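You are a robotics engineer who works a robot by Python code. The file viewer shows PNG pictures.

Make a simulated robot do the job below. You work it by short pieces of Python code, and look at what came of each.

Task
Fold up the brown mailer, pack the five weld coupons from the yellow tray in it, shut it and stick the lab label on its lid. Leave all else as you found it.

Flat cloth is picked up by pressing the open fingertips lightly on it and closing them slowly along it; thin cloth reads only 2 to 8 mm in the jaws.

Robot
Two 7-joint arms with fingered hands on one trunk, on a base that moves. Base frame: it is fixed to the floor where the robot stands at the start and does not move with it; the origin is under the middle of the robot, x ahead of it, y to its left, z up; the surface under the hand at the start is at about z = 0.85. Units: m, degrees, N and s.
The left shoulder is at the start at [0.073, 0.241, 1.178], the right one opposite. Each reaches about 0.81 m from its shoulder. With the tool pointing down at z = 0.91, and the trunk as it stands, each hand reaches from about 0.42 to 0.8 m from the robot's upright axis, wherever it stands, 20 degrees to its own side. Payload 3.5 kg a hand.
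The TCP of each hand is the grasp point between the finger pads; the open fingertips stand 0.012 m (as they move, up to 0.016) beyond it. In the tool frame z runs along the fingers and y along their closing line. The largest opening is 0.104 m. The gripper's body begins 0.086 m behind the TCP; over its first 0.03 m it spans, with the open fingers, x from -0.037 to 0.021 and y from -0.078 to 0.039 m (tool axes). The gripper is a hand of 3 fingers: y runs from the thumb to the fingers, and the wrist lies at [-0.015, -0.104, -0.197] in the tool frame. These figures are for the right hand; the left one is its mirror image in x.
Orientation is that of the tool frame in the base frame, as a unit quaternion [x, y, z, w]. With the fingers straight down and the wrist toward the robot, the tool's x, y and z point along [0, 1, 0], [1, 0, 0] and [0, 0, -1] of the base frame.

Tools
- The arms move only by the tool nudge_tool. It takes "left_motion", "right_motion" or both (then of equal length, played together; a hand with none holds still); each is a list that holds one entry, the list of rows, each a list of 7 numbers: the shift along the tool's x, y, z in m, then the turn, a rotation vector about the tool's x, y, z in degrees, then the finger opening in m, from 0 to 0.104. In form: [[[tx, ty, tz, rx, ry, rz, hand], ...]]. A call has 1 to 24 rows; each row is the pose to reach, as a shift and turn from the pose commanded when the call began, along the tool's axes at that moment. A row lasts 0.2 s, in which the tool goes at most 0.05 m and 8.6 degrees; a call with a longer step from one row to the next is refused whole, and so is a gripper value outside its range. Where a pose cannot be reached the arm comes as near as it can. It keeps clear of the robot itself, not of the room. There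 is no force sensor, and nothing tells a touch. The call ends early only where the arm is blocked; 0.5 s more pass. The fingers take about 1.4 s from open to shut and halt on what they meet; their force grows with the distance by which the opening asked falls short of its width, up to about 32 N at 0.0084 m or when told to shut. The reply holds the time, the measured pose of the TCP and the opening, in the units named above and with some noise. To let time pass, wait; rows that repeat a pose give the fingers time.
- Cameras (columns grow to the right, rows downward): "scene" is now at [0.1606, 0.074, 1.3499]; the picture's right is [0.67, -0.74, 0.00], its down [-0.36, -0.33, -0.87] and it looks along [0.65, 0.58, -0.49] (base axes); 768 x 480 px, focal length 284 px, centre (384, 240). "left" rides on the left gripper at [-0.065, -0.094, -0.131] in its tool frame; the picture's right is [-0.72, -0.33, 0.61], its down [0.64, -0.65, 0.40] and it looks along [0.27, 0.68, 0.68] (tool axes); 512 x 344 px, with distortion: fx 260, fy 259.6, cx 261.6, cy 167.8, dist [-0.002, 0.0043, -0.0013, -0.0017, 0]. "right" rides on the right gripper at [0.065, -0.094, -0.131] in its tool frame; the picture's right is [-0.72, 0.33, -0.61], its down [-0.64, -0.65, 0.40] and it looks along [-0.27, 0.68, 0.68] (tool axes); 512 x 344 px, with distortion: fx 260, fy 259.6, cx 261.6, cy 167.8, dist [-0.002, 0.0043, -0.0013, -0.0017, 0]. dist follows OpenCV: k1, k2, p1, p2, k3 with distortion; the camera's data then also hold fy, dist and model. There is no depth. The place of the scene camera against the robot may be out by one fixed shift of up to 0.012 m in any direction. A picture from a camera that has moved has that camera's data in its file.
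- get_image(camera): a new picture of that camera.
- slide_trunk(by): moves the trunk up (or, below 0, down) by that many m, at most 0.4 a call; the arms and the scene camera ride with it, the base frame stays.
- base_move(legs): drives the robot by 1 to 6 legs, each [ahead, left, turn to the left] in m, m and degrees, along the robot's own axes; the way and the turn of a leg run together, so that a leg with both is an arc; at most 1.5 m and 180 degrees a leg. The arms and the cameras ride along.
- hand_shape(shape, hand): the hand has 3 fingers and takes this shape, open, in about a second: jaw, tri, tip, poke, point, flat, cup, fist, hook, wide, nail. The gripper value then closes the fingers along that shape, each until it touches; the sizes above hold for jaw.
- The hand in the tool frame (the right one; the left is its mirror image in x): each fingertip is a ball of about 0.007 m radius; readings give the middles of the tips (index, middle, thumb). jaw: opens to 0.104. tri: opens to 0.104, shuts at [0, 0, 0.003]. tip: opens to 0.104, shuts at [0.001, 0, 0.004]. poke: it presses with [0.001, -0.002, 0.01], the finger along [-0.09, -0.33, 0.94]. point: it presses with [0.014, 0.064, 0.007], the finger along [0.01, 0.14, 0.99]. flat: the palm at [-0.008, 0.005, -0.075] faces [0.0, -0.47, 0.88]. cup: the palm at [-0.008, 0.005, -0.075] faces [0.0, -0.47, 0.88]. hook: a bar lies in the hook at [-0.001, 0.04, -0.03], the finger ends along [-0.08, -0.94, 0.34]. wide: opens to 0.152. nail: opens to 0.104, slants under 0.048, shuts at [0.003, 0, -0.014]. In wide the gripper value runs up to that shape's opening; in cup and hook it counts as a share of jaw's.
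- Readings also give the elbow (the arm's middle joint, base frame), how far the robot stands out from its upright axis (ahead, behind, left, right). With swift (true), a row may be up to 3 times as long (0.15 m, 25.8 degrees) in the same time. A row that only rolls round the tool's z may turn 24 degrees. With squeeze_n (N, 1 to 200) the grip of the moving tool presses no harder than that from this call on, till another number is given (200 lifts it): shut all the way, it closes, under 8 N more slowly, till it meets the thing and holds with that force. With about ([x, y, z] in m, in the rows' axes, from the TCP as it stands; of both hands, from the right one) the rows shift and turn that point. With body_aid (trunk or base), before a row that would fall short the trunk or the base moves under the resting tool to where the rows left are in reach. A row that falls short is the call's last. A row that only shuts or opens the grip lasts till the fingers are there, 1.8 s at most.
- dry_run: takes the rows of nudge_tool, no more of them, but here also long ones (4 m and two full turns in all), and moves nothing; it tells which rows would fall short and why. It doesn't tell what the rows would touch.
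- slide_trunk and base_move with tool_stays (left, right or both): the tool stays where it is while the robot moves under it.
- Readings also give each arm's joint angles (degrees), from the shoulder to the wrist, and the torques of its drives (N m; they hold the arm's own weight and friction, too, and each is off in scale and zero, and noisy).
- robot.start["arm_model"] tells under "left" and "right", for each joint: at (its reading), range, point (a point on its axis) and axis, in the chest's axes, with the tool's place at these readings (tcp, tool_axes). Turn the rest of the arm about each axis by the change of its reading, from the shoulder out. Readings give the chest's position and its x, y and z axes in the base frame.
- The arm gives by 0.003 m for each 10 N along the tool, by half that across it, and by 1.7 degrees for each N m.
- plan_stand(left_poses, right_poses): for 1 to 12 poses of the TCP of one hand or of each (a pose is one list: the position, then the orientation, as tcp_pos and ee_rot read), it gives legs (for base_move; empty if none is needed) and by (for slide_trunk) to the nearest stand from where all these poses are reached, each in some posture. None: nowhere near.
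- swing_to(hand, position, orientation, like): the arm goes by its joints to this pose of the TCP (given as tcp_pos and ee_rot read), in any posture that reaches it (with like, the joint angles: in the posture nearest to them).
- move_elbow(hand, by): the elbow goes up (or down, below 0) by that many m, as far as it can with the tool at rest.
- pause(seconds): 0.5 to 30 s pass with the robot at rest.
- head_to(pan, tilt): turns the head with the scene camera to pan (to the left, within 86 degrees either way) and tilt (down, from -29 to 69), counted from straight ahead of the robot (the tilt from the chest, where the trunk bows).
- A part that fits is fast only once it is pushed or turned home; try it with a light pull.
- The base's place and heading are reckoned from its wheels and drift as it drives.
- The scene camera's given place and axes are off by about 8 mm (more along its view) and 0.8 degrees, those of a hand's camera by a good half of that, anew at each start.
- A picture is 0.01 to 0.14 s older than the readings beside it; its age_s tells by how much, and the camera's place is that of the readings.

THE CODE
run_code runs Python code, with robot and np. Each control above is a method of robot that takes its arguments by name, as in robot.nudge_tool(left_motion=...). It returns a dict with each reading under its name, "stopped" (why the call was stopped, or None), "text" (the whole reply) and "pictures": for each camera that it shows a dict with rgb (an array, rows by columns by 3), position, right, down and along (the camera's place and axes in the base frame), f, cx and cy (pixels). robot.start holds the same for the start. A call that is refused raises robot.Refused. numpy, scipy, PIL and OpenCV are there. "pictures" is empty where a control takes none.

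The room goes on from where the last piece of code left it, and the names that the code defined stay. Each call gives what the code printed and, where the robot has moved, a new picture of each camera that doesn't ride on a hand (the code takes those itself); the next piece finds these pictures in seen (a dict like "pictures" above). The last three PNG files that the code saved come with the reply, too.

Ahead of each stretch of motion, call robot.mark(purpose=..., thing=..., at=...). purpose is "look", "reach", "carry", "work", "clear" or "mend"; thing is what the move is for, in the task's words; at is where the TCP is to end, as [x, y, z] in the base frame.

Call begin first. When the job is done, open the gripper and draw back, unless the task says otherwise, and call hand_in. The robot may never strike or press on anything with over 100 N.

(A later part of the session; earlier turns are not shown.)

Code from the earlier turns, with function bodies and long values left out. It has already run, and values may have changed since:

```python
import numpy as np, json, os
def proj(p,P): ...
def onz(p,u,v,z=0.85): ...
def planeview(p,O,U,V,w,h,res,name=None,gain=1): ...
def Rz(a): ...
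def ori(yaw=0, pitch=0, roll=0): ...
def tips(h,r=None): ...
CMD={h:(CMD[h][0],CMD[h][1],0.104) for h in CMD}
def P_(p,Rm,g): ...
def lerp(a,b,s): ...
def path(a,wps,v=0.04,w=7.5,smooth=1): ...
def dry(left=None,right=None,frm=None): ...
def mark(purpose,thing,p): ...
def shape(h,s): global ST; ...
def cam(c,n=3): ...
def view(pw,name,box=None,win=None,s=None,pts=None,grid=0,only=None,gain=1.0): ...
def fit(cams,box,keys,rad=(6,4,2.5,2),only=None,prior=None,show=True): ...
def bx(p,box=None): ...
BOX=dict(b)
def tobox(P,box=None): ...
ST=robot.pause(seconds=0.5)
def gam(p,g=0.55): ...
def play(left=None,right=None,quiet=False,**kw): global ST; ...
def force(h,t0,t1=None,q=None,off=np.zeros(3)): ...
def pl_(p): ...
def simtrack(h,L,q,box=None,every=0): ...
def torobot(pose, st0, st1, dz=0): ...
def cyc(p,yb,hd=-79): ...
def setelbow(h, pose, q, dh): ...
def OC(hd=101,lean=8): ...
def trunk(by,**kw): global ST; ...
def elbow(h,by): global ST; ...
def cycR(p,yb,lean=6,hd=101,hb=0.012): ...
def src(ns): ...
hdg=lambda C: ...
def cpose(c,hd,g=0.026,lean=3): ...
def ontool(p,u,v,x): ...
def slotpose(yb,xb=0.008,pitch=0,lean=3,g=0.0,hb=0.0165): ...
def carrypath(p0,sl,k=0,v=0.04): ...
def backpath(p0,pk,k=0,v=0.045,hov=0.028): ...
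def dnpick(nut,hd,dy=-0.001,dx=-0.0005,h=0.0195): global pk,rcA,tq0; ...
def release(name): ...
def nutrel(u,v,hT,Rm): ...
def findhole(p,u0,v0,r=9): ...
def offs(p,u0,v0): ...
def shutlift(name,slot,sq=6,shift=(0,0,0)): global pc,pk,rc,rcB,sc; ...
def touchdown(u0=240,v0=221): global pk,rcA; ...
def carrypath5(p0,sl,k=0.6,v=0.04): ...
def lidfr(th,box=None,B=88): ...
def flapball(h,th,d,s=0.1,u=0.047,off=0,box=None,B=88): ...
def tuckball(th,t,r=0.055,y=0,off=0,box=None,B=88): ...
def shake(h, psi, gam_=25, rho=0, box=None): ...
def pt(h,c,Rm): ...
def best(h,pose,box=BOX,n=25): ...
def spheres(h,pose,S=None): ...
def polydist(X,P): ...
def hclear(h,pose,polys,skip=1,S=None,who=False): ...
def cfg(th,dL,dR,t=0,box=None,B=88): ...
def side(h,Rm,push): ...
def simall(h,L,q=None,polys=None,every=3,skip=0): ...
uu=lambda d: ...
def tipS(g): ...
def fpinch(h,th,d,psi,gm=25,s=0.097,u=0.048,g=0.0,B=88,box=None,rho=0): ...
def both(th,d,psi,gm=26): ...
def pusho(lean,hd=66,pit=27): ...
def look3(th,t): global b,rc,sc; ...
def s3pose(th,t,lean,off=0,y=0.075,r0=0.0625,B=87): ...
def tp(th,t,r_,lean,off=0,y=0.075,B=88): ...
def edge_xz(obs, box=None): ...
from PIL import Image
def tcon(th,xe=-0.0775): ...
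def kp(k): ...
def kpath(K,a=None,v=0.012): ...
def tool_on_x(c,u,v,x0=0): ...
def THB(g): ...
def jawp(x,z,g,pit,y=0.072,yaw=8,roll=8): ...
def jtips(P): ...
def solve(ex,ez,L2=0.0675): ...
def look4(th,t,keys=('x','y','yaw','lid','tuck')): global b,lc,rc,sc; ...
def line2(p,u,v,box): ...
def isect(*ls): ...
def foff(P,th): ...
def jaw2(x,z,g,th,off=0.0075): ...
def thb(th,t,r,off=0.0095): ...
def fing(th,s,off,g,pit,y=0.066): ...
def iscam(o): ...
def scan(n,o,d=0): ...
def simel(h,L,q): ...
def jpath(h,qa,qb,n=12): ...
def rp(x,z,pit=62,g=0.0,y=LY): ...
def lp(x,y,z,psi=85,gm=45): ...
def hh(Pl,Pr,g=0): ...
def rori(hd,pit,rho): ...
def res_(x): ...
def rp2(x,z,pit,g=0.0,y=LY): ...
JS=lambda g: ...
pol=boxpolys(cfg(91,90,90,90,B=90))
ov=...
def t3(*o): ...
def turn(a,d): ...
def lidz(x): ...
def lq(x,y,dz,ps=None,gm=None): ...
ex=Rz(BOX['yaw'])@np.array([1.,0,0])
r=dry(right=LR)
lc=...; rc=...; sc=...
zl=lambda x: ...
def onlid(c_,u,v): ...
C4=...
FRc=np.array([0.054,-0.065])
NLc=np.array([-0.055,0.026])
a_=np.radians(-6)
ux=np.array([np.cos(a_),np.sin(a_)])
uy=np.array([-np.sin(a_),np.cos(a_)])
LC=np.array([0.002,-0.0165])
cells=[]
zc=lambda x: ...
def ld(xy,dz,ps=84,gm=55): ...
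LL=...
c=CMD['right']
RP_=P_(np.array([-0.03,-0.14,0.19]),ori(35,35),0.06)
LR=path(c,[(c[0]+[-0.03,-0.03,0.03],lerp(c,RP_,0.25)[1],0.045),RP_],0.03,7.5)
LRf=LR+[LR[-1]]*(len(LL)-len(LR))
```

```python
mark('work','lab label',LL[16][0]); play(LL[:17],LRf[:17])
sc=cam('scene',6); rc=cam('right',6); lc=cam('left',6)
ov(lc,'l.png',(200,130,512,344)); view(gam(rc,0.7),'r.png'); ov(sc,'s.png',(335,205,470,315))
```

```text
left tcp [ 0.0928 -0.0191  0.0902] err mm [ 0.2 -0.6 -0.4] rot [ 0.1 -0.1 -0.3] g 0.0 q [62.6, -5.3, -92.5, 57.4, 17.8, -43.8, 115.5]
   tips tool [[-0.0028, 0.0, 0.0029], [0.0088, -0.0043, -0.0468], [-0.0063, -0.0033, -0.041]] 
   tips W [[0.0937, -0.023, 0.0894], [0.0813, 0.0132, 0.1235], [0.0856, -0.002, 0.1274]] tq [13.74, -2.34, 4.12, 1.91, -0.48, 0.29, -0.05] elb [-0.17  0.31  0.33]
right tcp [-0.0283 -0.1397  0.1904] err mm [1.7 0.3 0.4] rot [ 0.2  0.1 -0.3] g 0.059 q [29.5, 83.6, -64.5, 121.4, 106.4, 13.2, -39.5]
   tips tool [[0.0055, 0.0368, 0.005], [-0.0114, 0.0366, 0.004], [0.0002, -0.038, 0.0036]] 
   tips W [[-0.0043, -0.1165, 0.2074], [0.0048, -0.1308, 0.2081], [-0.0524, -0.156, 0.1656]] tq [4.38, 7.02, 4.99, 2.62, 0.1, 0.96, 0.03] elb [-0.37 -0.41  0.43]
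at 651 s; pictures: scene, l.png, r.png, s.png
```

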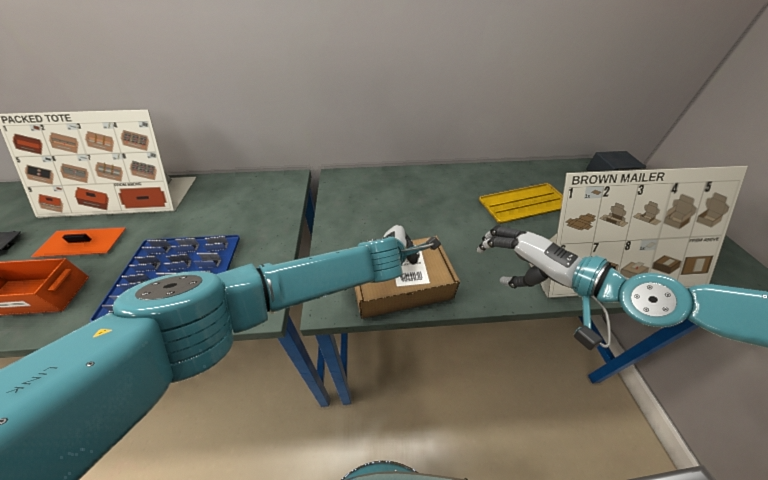

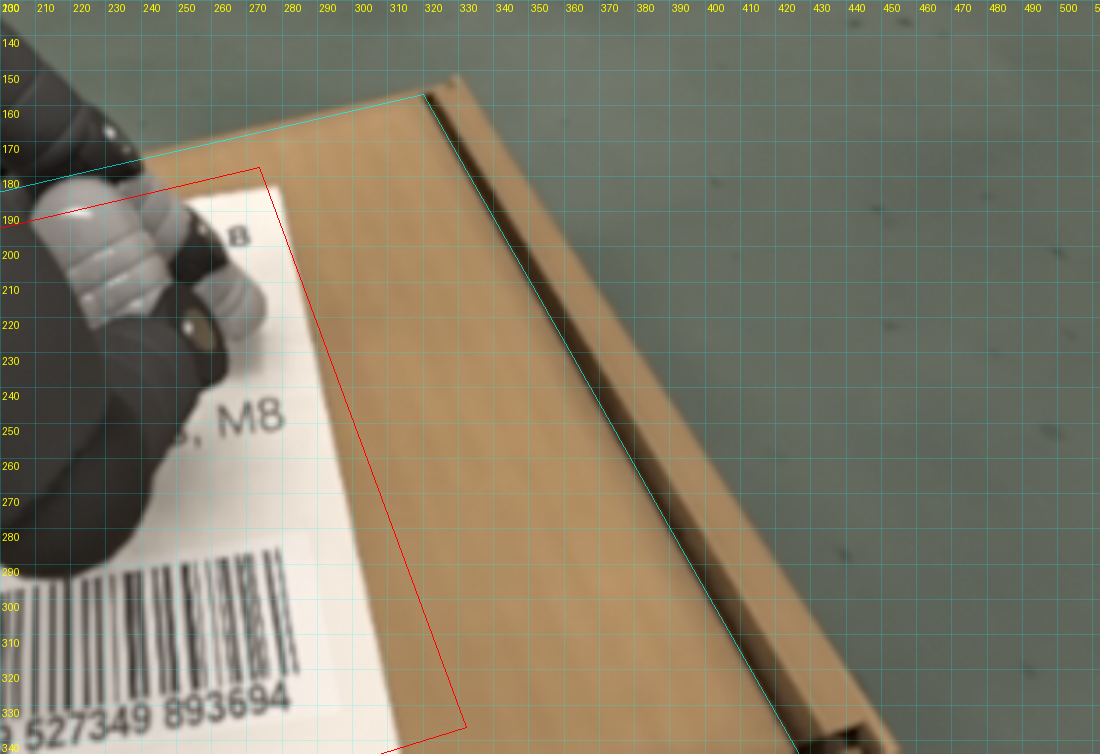

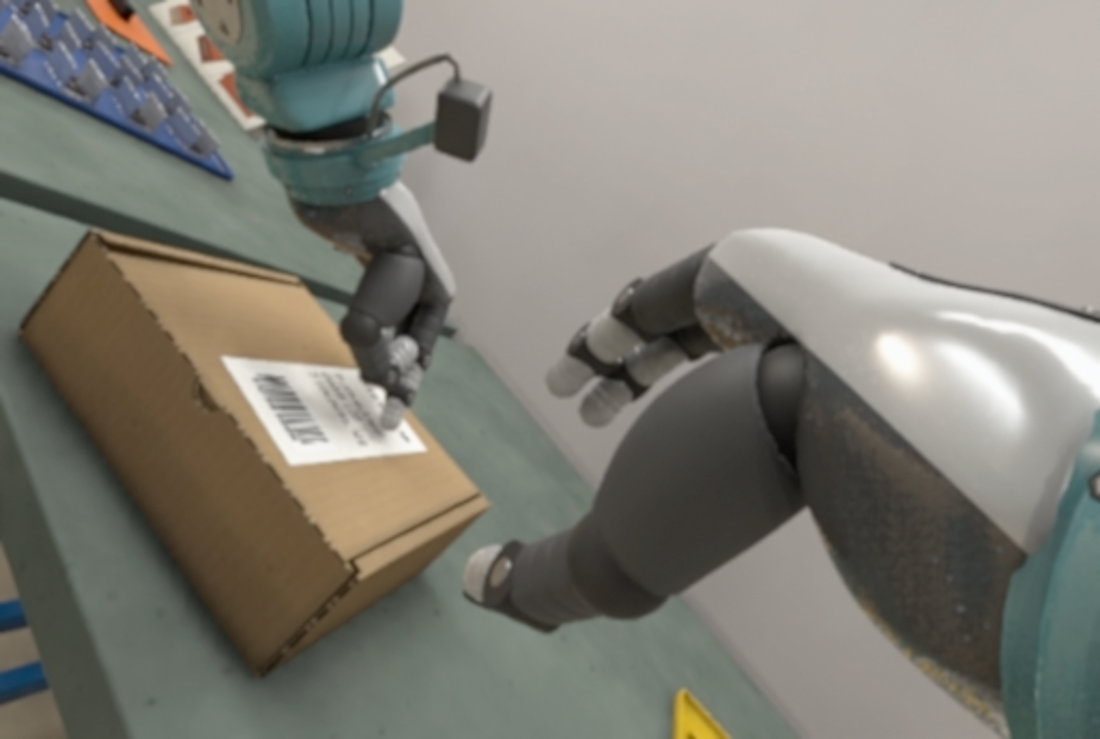

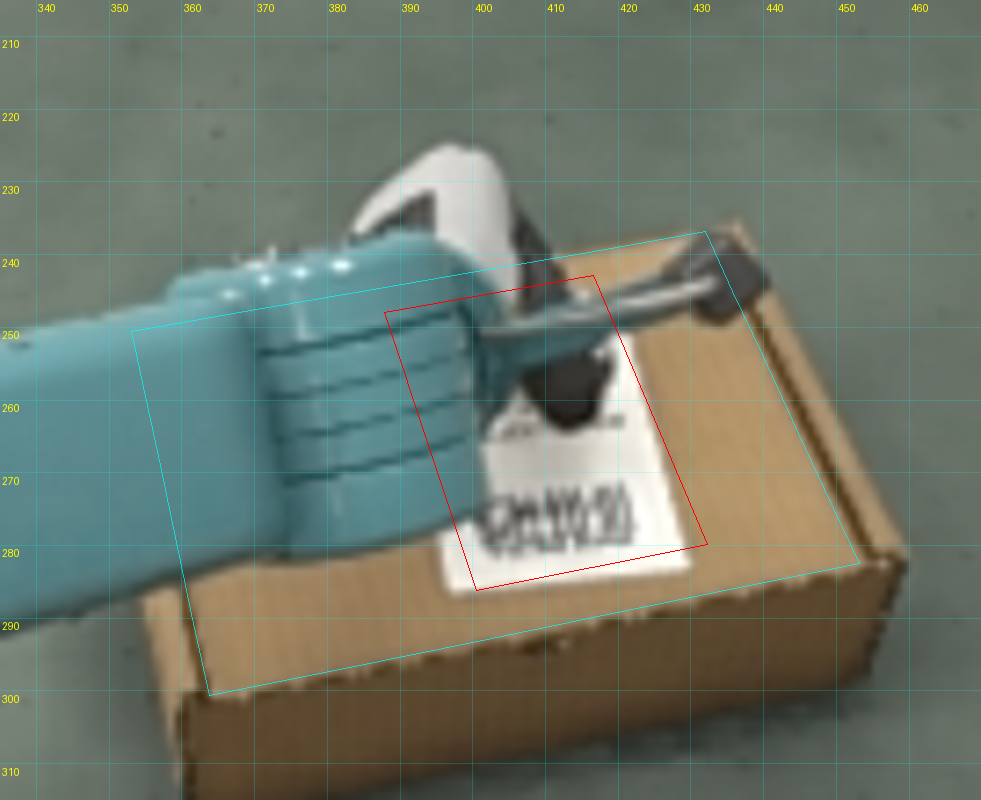

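```python
tqL0=np.array(ST['left_joint torques'])
mark('work','lab label',LL[34][0]); play(left=LL[17:35]); print(force('left',tqL0),np.round(tobox(tips('left')[0]),4),np.round(cells[7],4))
rc=cam('right',6); view(gam(rc,0.7),'r.png',None,win=(70,130,250,260))
```

```text
left tcp [0.0641 0.0071 0.0821] err mm [ 1.8 -0.7  3. ] rot [-0.1 -0.2 -0.2] g 0.0 q [60.6, 2.6, -93.5, 71.1, 12.5, -48.9, 120.4]
   tips tool [[-0.0034, -0.0003, 0.0031], [0.0088, -0.0043, -0.0468], [-0.0063, -0.0033, -0.041]] 
   tips W [[0.0648, 0.0026, 0.0815], [0.0524, 0.0395, 0.1153], [0.0568, 0.0244, 0.1192]] tq [8.87, -1.53, 2.36, 1.39, 0.13, -0.23, -0.19] elb [-0.17  0.35  0.32]
(array([-2.1,  0. , -6.9]), array([ 0.7, -0.1, -1. , -0. ,  0.3,  0.2, -0.1])) [-0.0104 -0.0141  0.0815] [-0.0129 -0.0149]
at 655 s; pictures: scene, r.png
```

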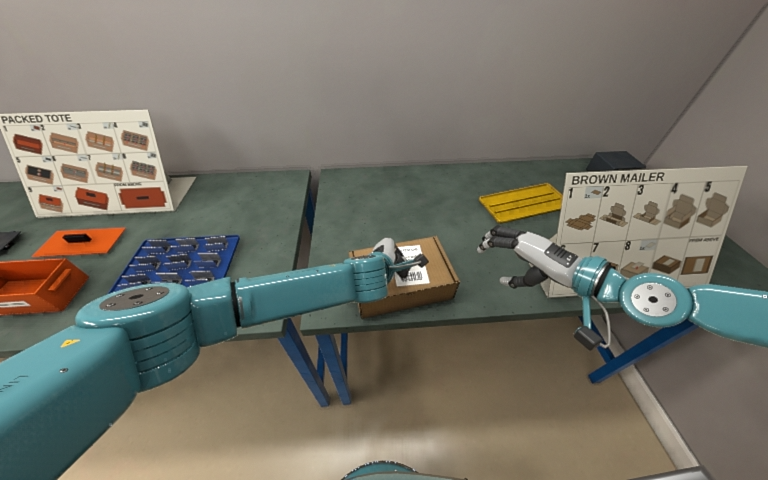

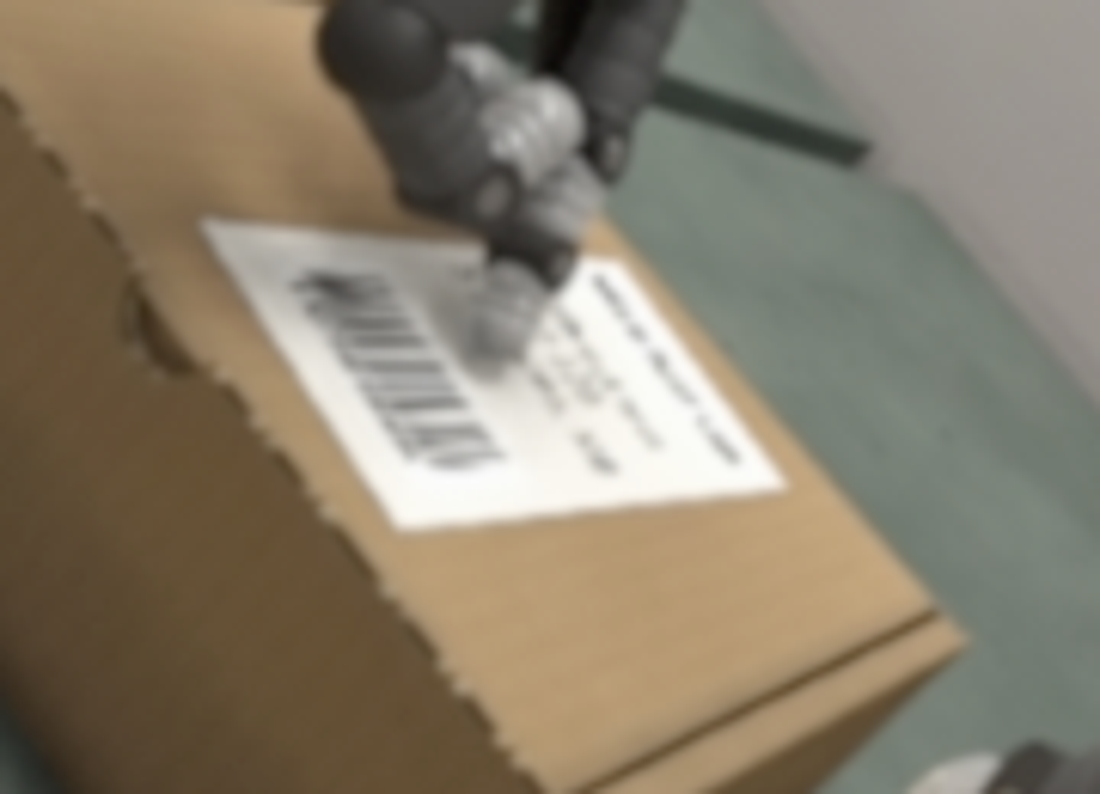

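```python
zc=lambda x:0.0815+(x+0.0104)*np.tan(np.radians(3.3))
def ld(xy,dz,ps=84,gm=55): return lp(xy[0]-0.001,xy[1],zc(xy[0])+dz,ps,gm)
c=CMD['left']; L2=[(c[0]+[0,0,-0.002],c[1],c[2]),(c[0]+[0,0,0.010],c[1],c[2])]
for k in(8,9,10,11):
    xy=cells[k]; L2+=[ld(xy,0.009),ld(xy,-0.001),ld(xy,-0.0055),ld(xy,-0.0055),ld(xy,0.007)]
L2=L2[:-1]
print(min(hclear('left',P,pol,2) for P in L2))
mark('work','lab label',L2[-1][0]); play(left=L2); print(force('left',tqL0),np.round(tobox(tips('left')[0]),4),np.round(cells[11],4))
rcA_=cam('right',8); scA_=cam('scene',8); view(gam(rcA_,0.7),'r.png',None,win=(70,130,250,260))
```

```text
0.01873042083417696
left tcp [0.0331 0.0305 0.0819] err mm [ 2.8 -0.5  6.3] rot [-0.1 -0.4 -0.1] g 0.0 q [58.4, 9.1, -93.8, 83.1, 8.3, -54.1, 123.2]
   tips tool [[-0.0019, -0.0008, 0.0022], [0.0088, -0.0043, -0.0468], [-0.0063, -0.0033, -0.041]] 
   tips W [[0.033, 0.0276, 0.0812], [0.0212, 0.0628, 0.1151], [0.0256, 0.0477, 0.119]] tq [6.31, -0.81, 0.79, 1.31, 0.65, -0.21, -0.27] elb [-0.18  0.39  0.31]
(array([-5.3,  1.6, -9.3]), array([ 1.1, -0.2, -1.4, -0.1,  0.5, -0. , -0.2])) [-0.0391  0.0144  0.0812] [-0.04    0.0148]
at 660 s; pictures: scene, r.png
```

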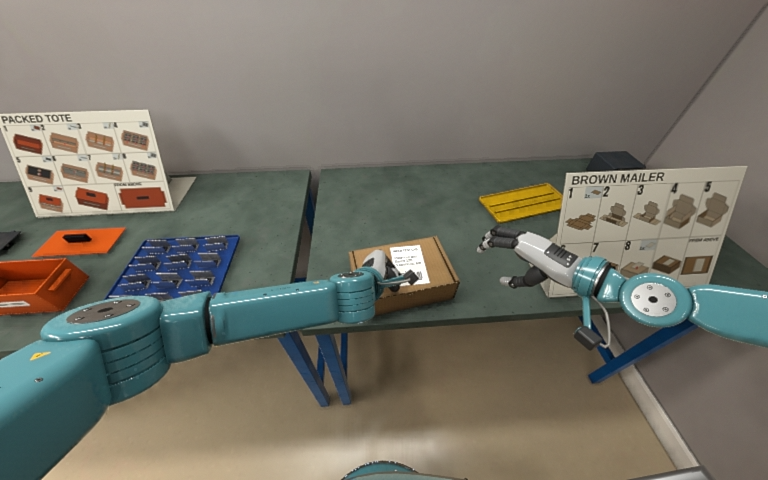

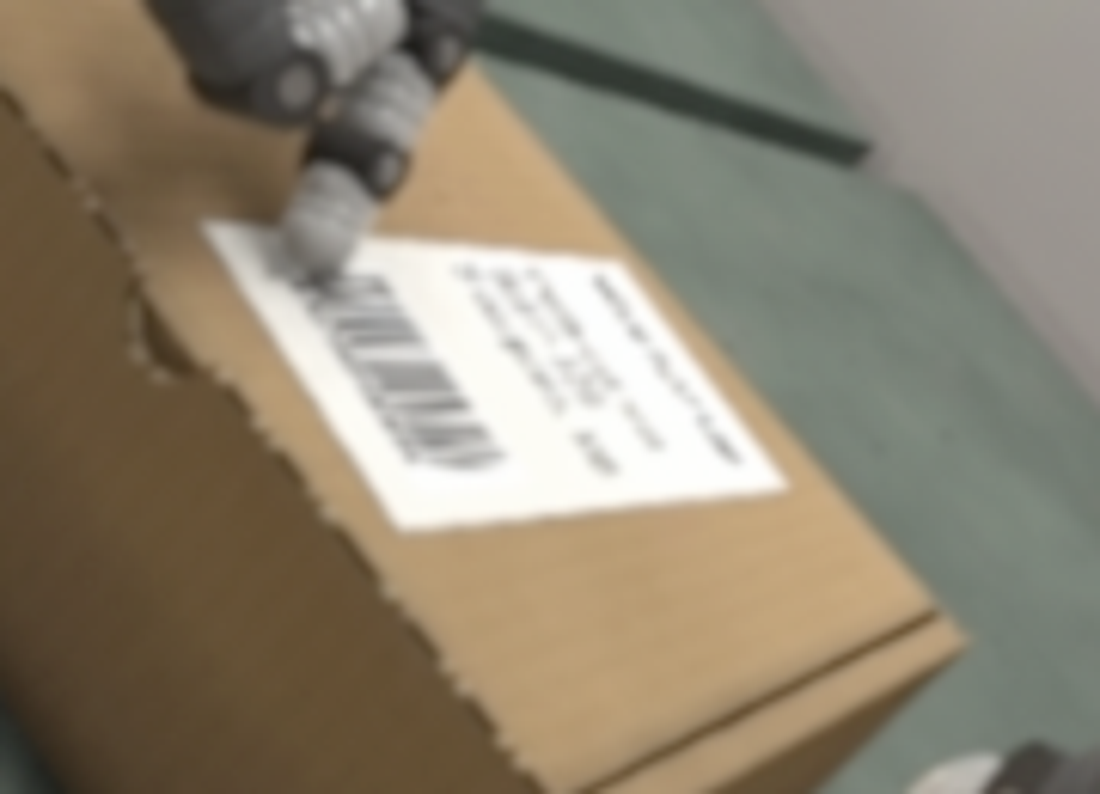

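```python
c=CMD['left']; ey=Rz(BOX['yaw'])@np.array([0,1.,0]); z1=0.0043
L3=[(c[0]+[0,0,z1],c[1],c[2])]+[(c[0]+[0,0,z1]-ey*d,c[1],c[2]) for d in(0.004,0.008,0.012)]
mark('work','lab label',L3[-1][0]); play(left=L3); print(force('left',tqL0),np.round(tobox(tips('left')[0]),4))
rcB_=cam('right',8); scB_=cam('scene',8)
def pair(a,b_,win,name):
    A=np.array(view(gam(a,0.7),None,None,win=win).convert('L')); B=np.array(view(gam(b_,0.7),None,None,win=win).convert('L')); Image.fromarray(np.dstack([A,B,B])).save(name)
pair(rcA_,rcB_,(0,100,250,330),'r.png'); pair(scA_,scB_,(340,225,470,325),'s.png')
```

```text
left tcp [0.0323 0.0194 0.0834] err mm [0.5 0.3 3.5] rot [ 0.1 -0.2 -0.1] g 0.0 q [58.4, 7.1, -93.4, 81.3, 8.9, -54.6, 122.5]
   tips tool [[-0.0022, 0.0015, 0.0032], [0.0088, -0.0043, -0.0468], [-0.0063, -0.0033, -0.041]] 
   tips W [[0.0345, 0.0162, 0.082], [0.0205, 0.0516, 0.1167], [0.0249, 0.0365, 0.1206]] tq [9.22, -1.9, 2.91, 1.85, -0.14, 0.12, -0.1] elb [-0.18  0.38  0.31]
(array([-2.9,  0.1, -5.1]), array([ 1.1, -0.2, -1.3, -0.1,  0.6,  0. , -0.1])) [-0.0389  0.0029  0.082 ]
at 661 s; pictures: scene, r.png, s.png
```

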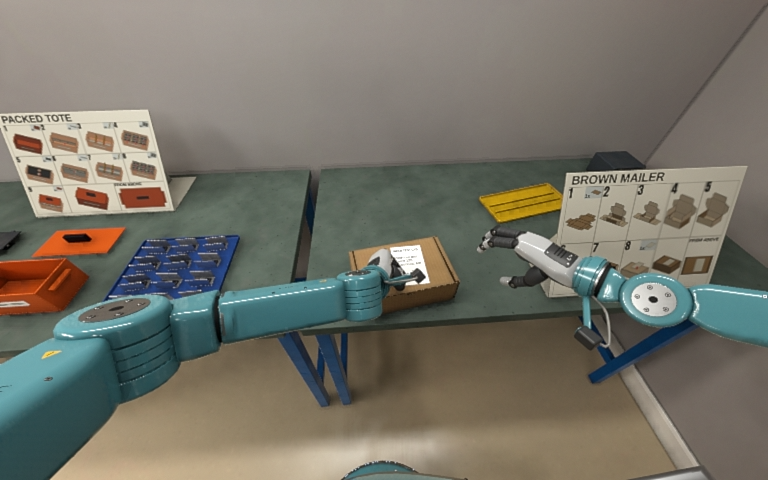

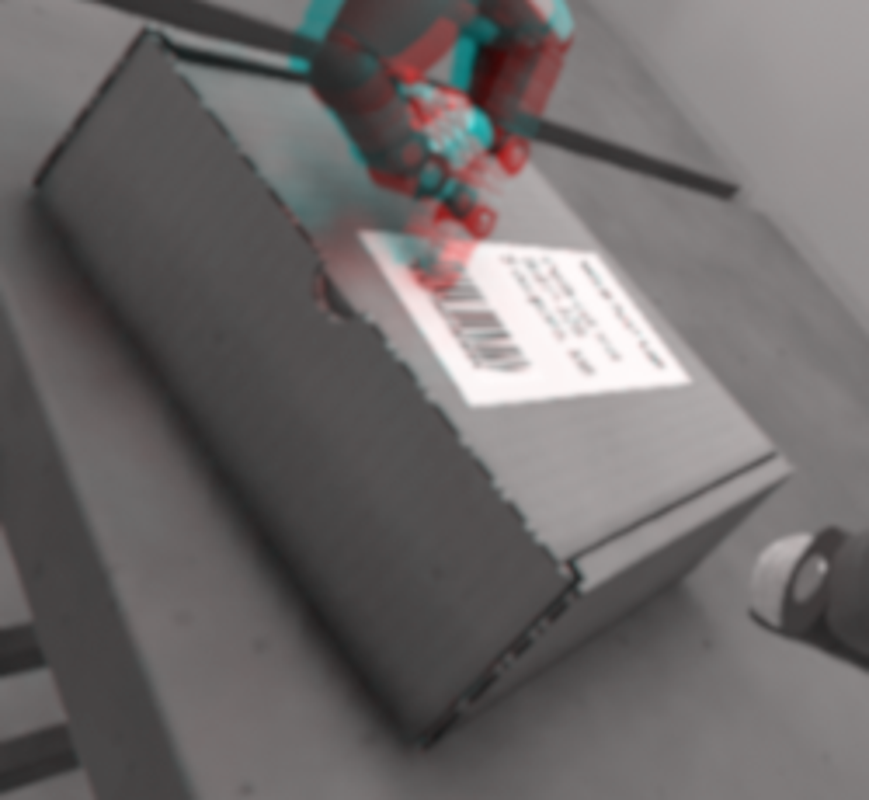

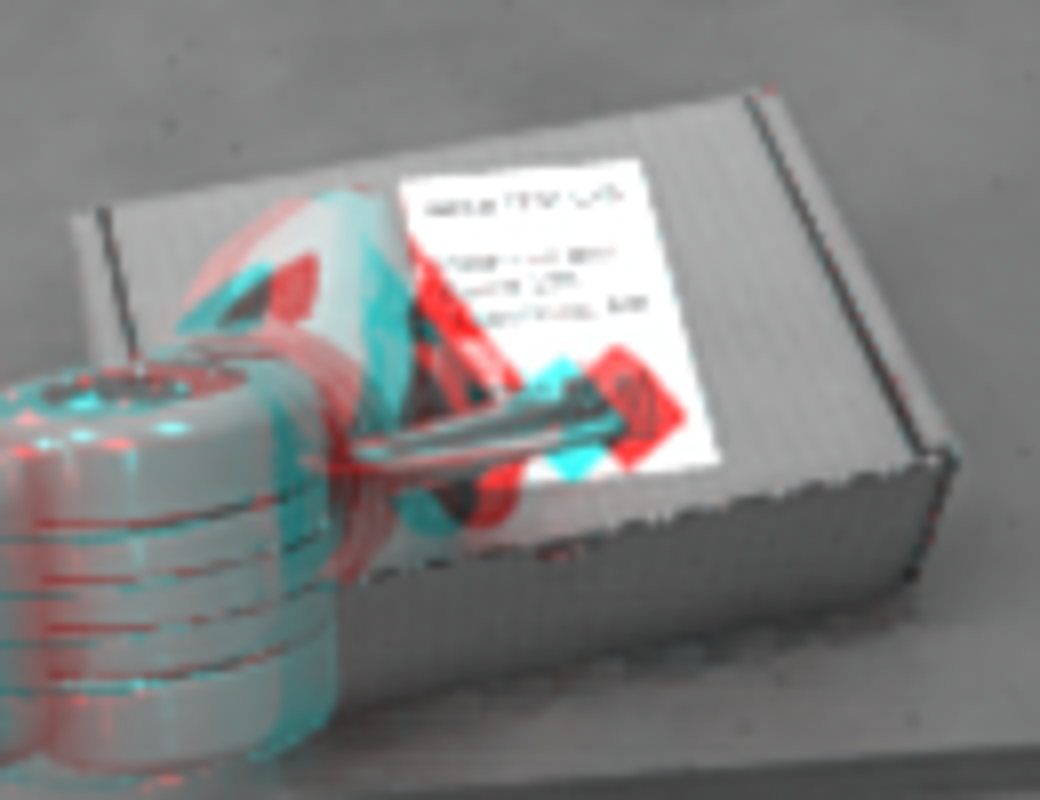

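```python
zc=lambda x:0.0812+(x+0.04)*np.tan(np.radians(1.8))
def lr(a,b_,dz=-0.005): xy=LC+a*ux+b_*uy; return lp(xy[0]-0.001,xy[1],zc(xy[0])+dz,84,55)
wps=[lr(-0.047,0.008),lr(-0.047,-0.031),lr(-0.016,-0.031),lr(-0.016,0.031),lr(0.016,0.031),lr(0.016,-0.031),lr(0.047,-0.031),lr(0.047,0.031)]
L4=path(CMD['left'],wps,0.0135,8,smooth=0); n1=len(path(CMD['left'],wps[:4],0.0135,8,smooth=0)); print(len(L4),n1)
mark('work','lab label',L4[n1-1][0]); play(left=L4[:n1]); print(force('left',tqL0),np.round(tobox(tips('left')[0]),4))
rcB_=cam('right',8); scB_=cam('scene',8); pair(rcA_,rcB_,(0,100,250,330),'r.png')
```

```text
28 12
left tcp [0.0605 0.0304 0.0835] err mm [ 1.2 -5.2  5.1] rot [-0.2 -0.4 -0.5] g 0.0 q [57.0, 7.9, -88.7, 76.8, 10.4, -49.7, 116.4]
   tips tool [[-0.0022, 0.0015, 0.0032], [0.0088, -0.0043, -0.0468], [-0.0063, -0.0033, -0.041]] 
   tips W [[0.0627, 0.0271, 0.0822], [0.0489, 0.0629, 0.1166], [0.0531, 0.0477, 0.1206]] tq [8.35, 1.04, 1.63, 0.59, 0.33, -0.73, -0.3] elb [-0.18  0.38  0.3 ]
(array([-6. ,  6.1, -4.9]), array([ 0.7, -0.2, -0.9, -0. ,  0.2, -0.3, -0.1])) [-0.0096  0.0105  0.0822]
at 664 s; pictures: scene, r.png
```

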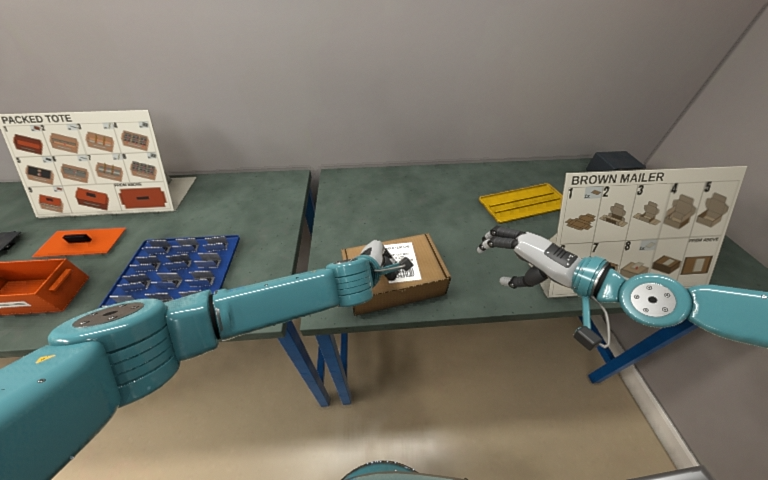

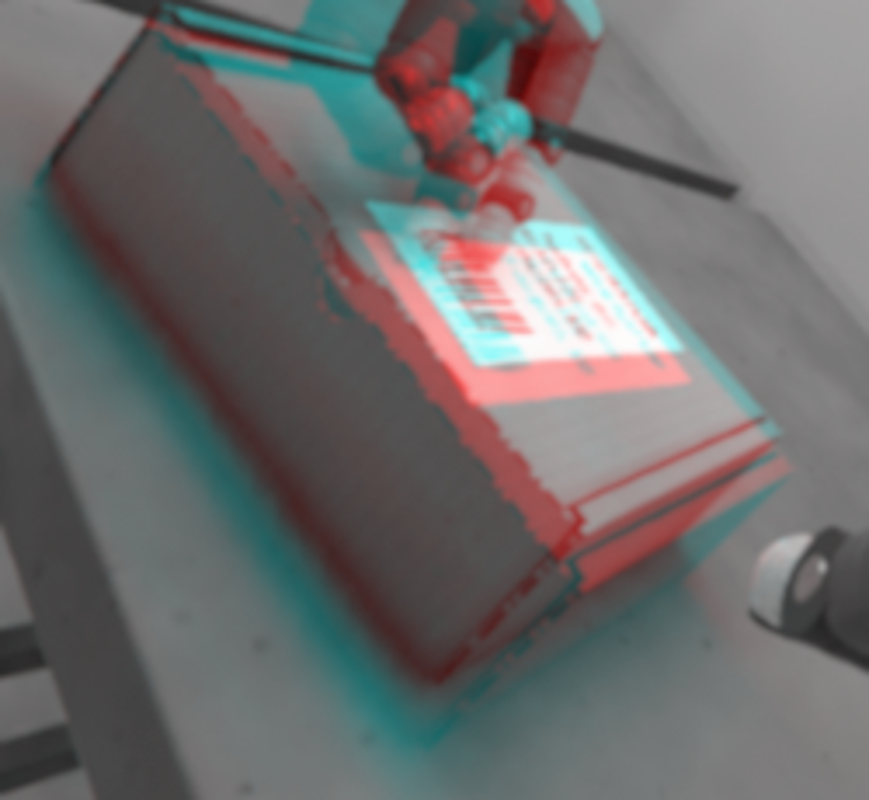

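```python
bA=fit([scA_,rcA_],cfg(92.5,90,90,90,B=90),['x','y','yaw'],rad=(4,2.5,2))
bB=fit([scB_,rcB_],dict(bA,x=bA['x']+0.008,y=bA['y']+0.02),['x','y','yaw'],rad=(10,7,4,2.5,2))
def lidview(c_,b_):
    Hb,es,en=lidfr(92.5,B=90); M=Rz(b_['yaw']); O=bx(Hb-0.012*es+[0,0.12,0.003],b_)
    return planeview(gam(c_,0.8),O,M@[0,-1,0],M@es,0.24,0.17,0.0004)
A=lidview(rcA_,bA); B=lidview(rcB_,bB); A2=lidview(scA_,bA); B2=lidview(scB_,bB); w,h=A.size; Mx=Image.new('RGB',(2*w,2*h))
for i,im in enumerate((A,B,A2,B2)): Mx.paste(im,((i%2)*w,(i//2)*h))
Mx.save('a.png')
Image.fromarray(np.dstack([np.array(A.convert('L')),np.array(B.convert('L')),np.array(B.convert('L'))])).save('b.png')
```

```text
{'x': 0.0758, 'y': 0.017, 'yaw': 6.8} n [286, 359] med 0.61
{'x': 0.0846, 'y': 0.0334, 'yaw': 7.8} n [333, 276] med 0.55
at 664 s; pictures: a.png, b.png
```

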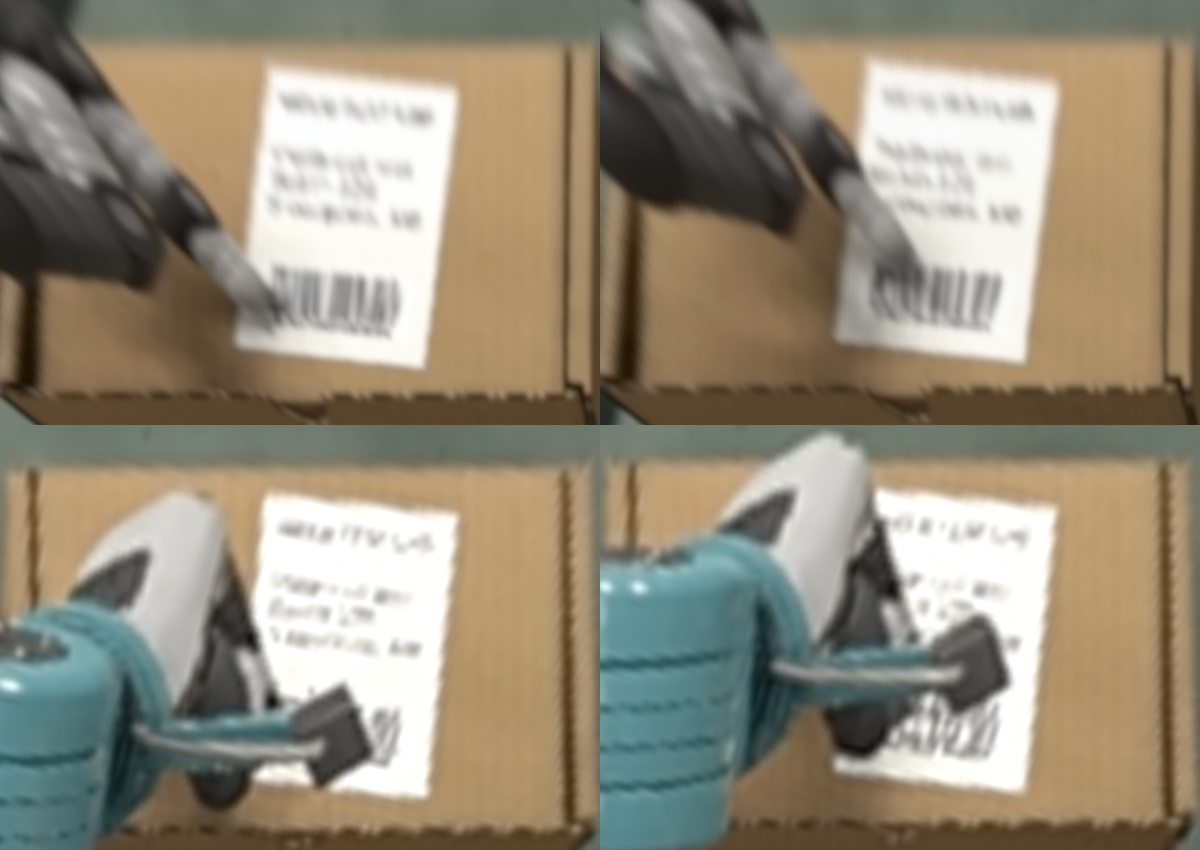

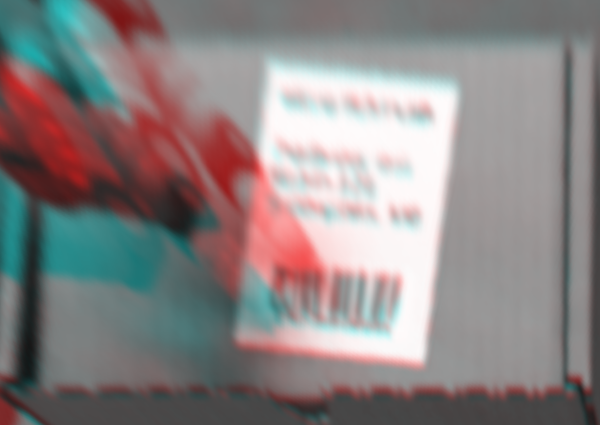

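```python
BOX.update(x=0.0735+(bB['x']-bA['x'])+0.001,y=0.0178+(bB['y']-bA['y']),yaw=6.7+bB['yaw']-bA['yaw'])
zc=lambda x:0.0818+(x+0.03)*np.tan(np.radians(2.0))
wps=[lr(0.016,0.03,-0.002),lr(0.016,-0.031,-0.002),lr(0.047,-0.031,-0.002),lr(0.047,0.031,-0.0015)]
c=CMD['left']; L5=[(c[0]+[0,0,0.003]-ey*0.003,c[1],c[2])]; L5+=path(L5[0],wps,0.0135,8,smooth=0)
e=L5[-1]; LF=P_(np.array([0.05,0.25,0.24]),shake('left',70,42,0),e[2])
L6=path(e,[(e[0]+[0,0.005,0.025],e[1],e[2]),LF],0.04,8,smooth=0)
simall('left',L5+L6,every=0); r=dry(left=L5+L6)
if 'every row' in r['text']:
    mark('work','lab label',L5[-1][0]); play(left=L5,quiet=True)
    mark('clear','mailer',LF[0]); play(left=L6)
    sc=cam('scene',10); rc=cam('right',8); lc=cam('left',6)
    b=fit([sc,rc],cfg(92.5,90,90,90,B=90),['x','y','yaw','lid'],rad=(10,7,4,2.5,2))
    view(gam(rc,0.7),'r.png',None,win=(0,80,270,330)); u,v=proj(sc,bx([0,0,0.05],b)).astype(int); view(gam(sc,0.8),'s.png',None,win=(u-80,v-60,u+80,v+60)); lidview(sc,b).save('a.png')
```

```text
left 26 {'cl': (9,), 'bd': np.float64(0.296), 'mg': 12, 'e': np.float64(0.0001), 'dq': 12}
every row is in reach
left fingertips at the last pose, as now bent (base frame): [[0.119, 0.824, 1.09], [0.081, 0.849, 1.115], [0.093, 0.84, 1.123]]
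left tcp [0.0513 0.2477 0.239 ] err mm [ 1.3 -2.3 -1. ] rot [ 0.1 -0.1 -0.2] g 0.0 q [60.9, 51.1, -77.1, 121.1, 16.2, -56.4, 127.5]
   tips tool [[-0.0021, 0.001, 0.0028], [0.0088, -0.0043, -0.0468], [-0.0063, -0.0033, -0.041]] 
   tips W [[0.0538, 0.245, 0.2387], [0.0287, 0.2817, 0.2638], [0.0362, 0.2693, 0.2711]] tq [10.71, 2.17, 5.35, 1.62, -0.63, 0.31, -0.01] elb [-0.25  0.58  0.37]
{'x': 0.0848, 'y': 0.0344, 'yaw': 7.8, 'lid': 91.2} n [463, 371] med 0.54
at 671 s; pictures: scene, r.png, s.png, a.png
```

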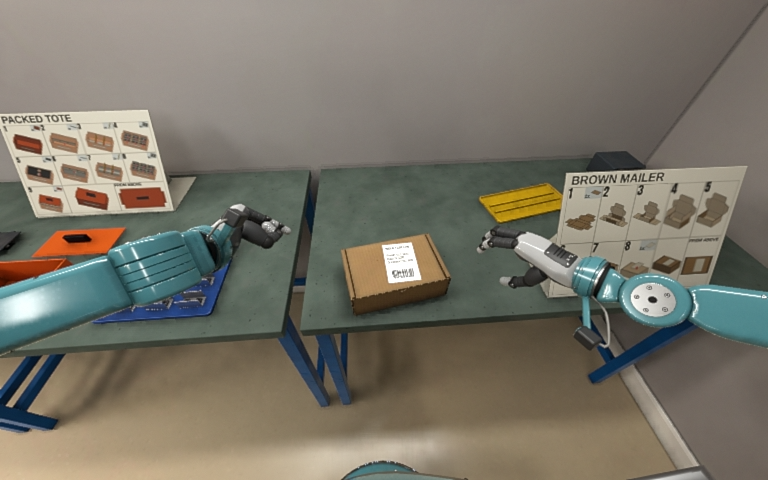

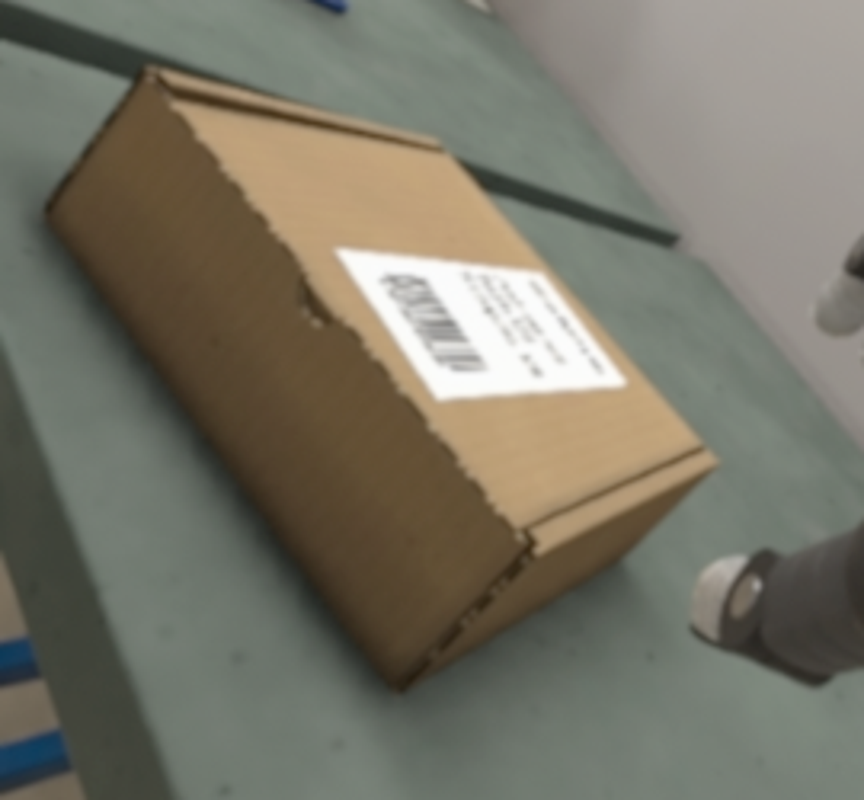

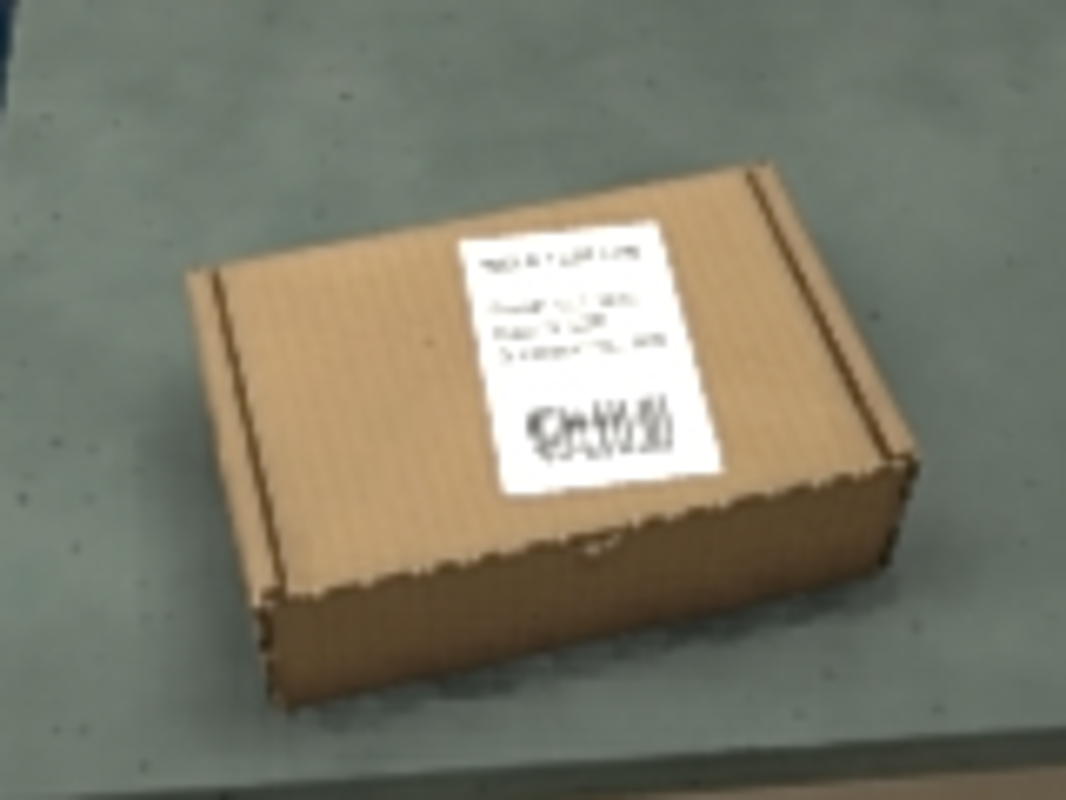

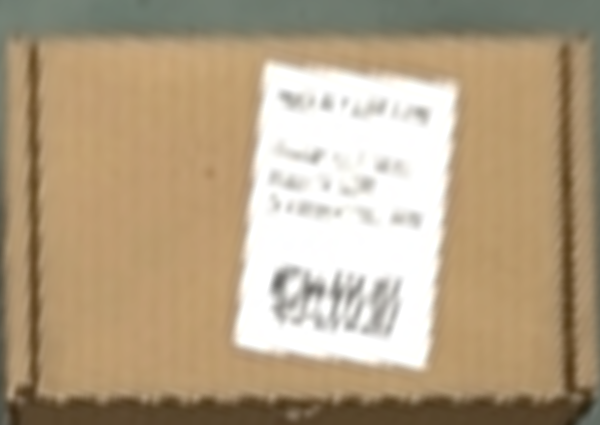

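```python
mark('clear','mailer',CMD['left'][0]); shape('left','jaw')
sc=cam('scene',8); rc=cam('right',6)
b=fit([sc,rc],b,['x','y','yaw','lid'],rad=(4,2.5,2)); print(ST['left_gripper_width'],ST['right_gripper_width'])
view(gam(sc,0.8),'s.png',None,win=(300,130,768,350))
```

```text
{'x': 0.0842, 'y': 0.0347, 'yaw': 7.7, 'lid': 91.0} n [476, 359] med 0.52
0.0947 0.059
at 672 s; pictures: scene, s.png
```

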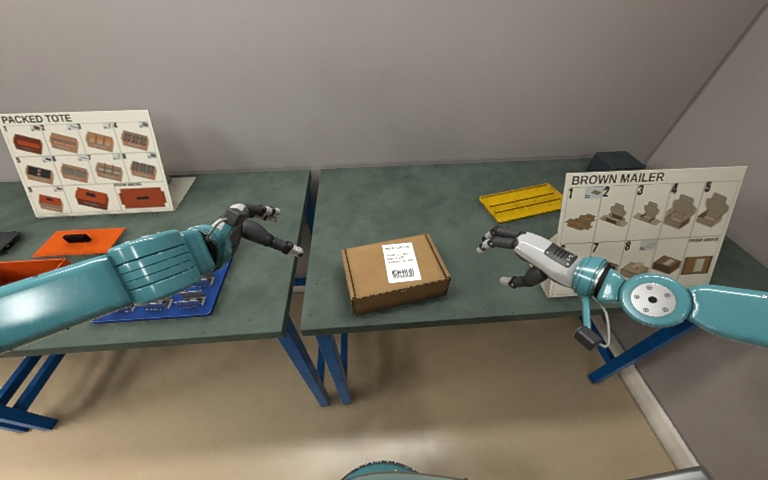

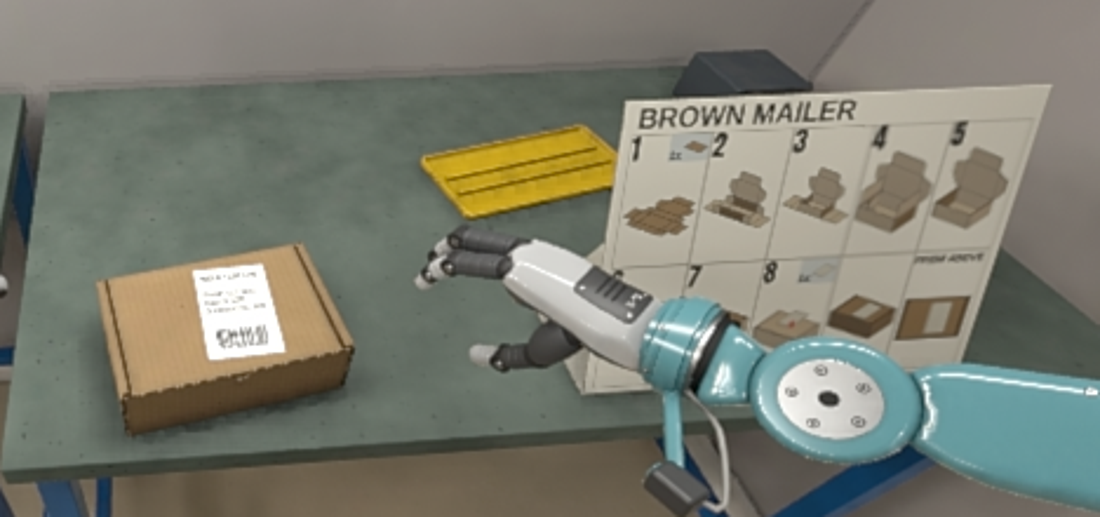

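Request:
hand_in()

```text
Handed in.
```

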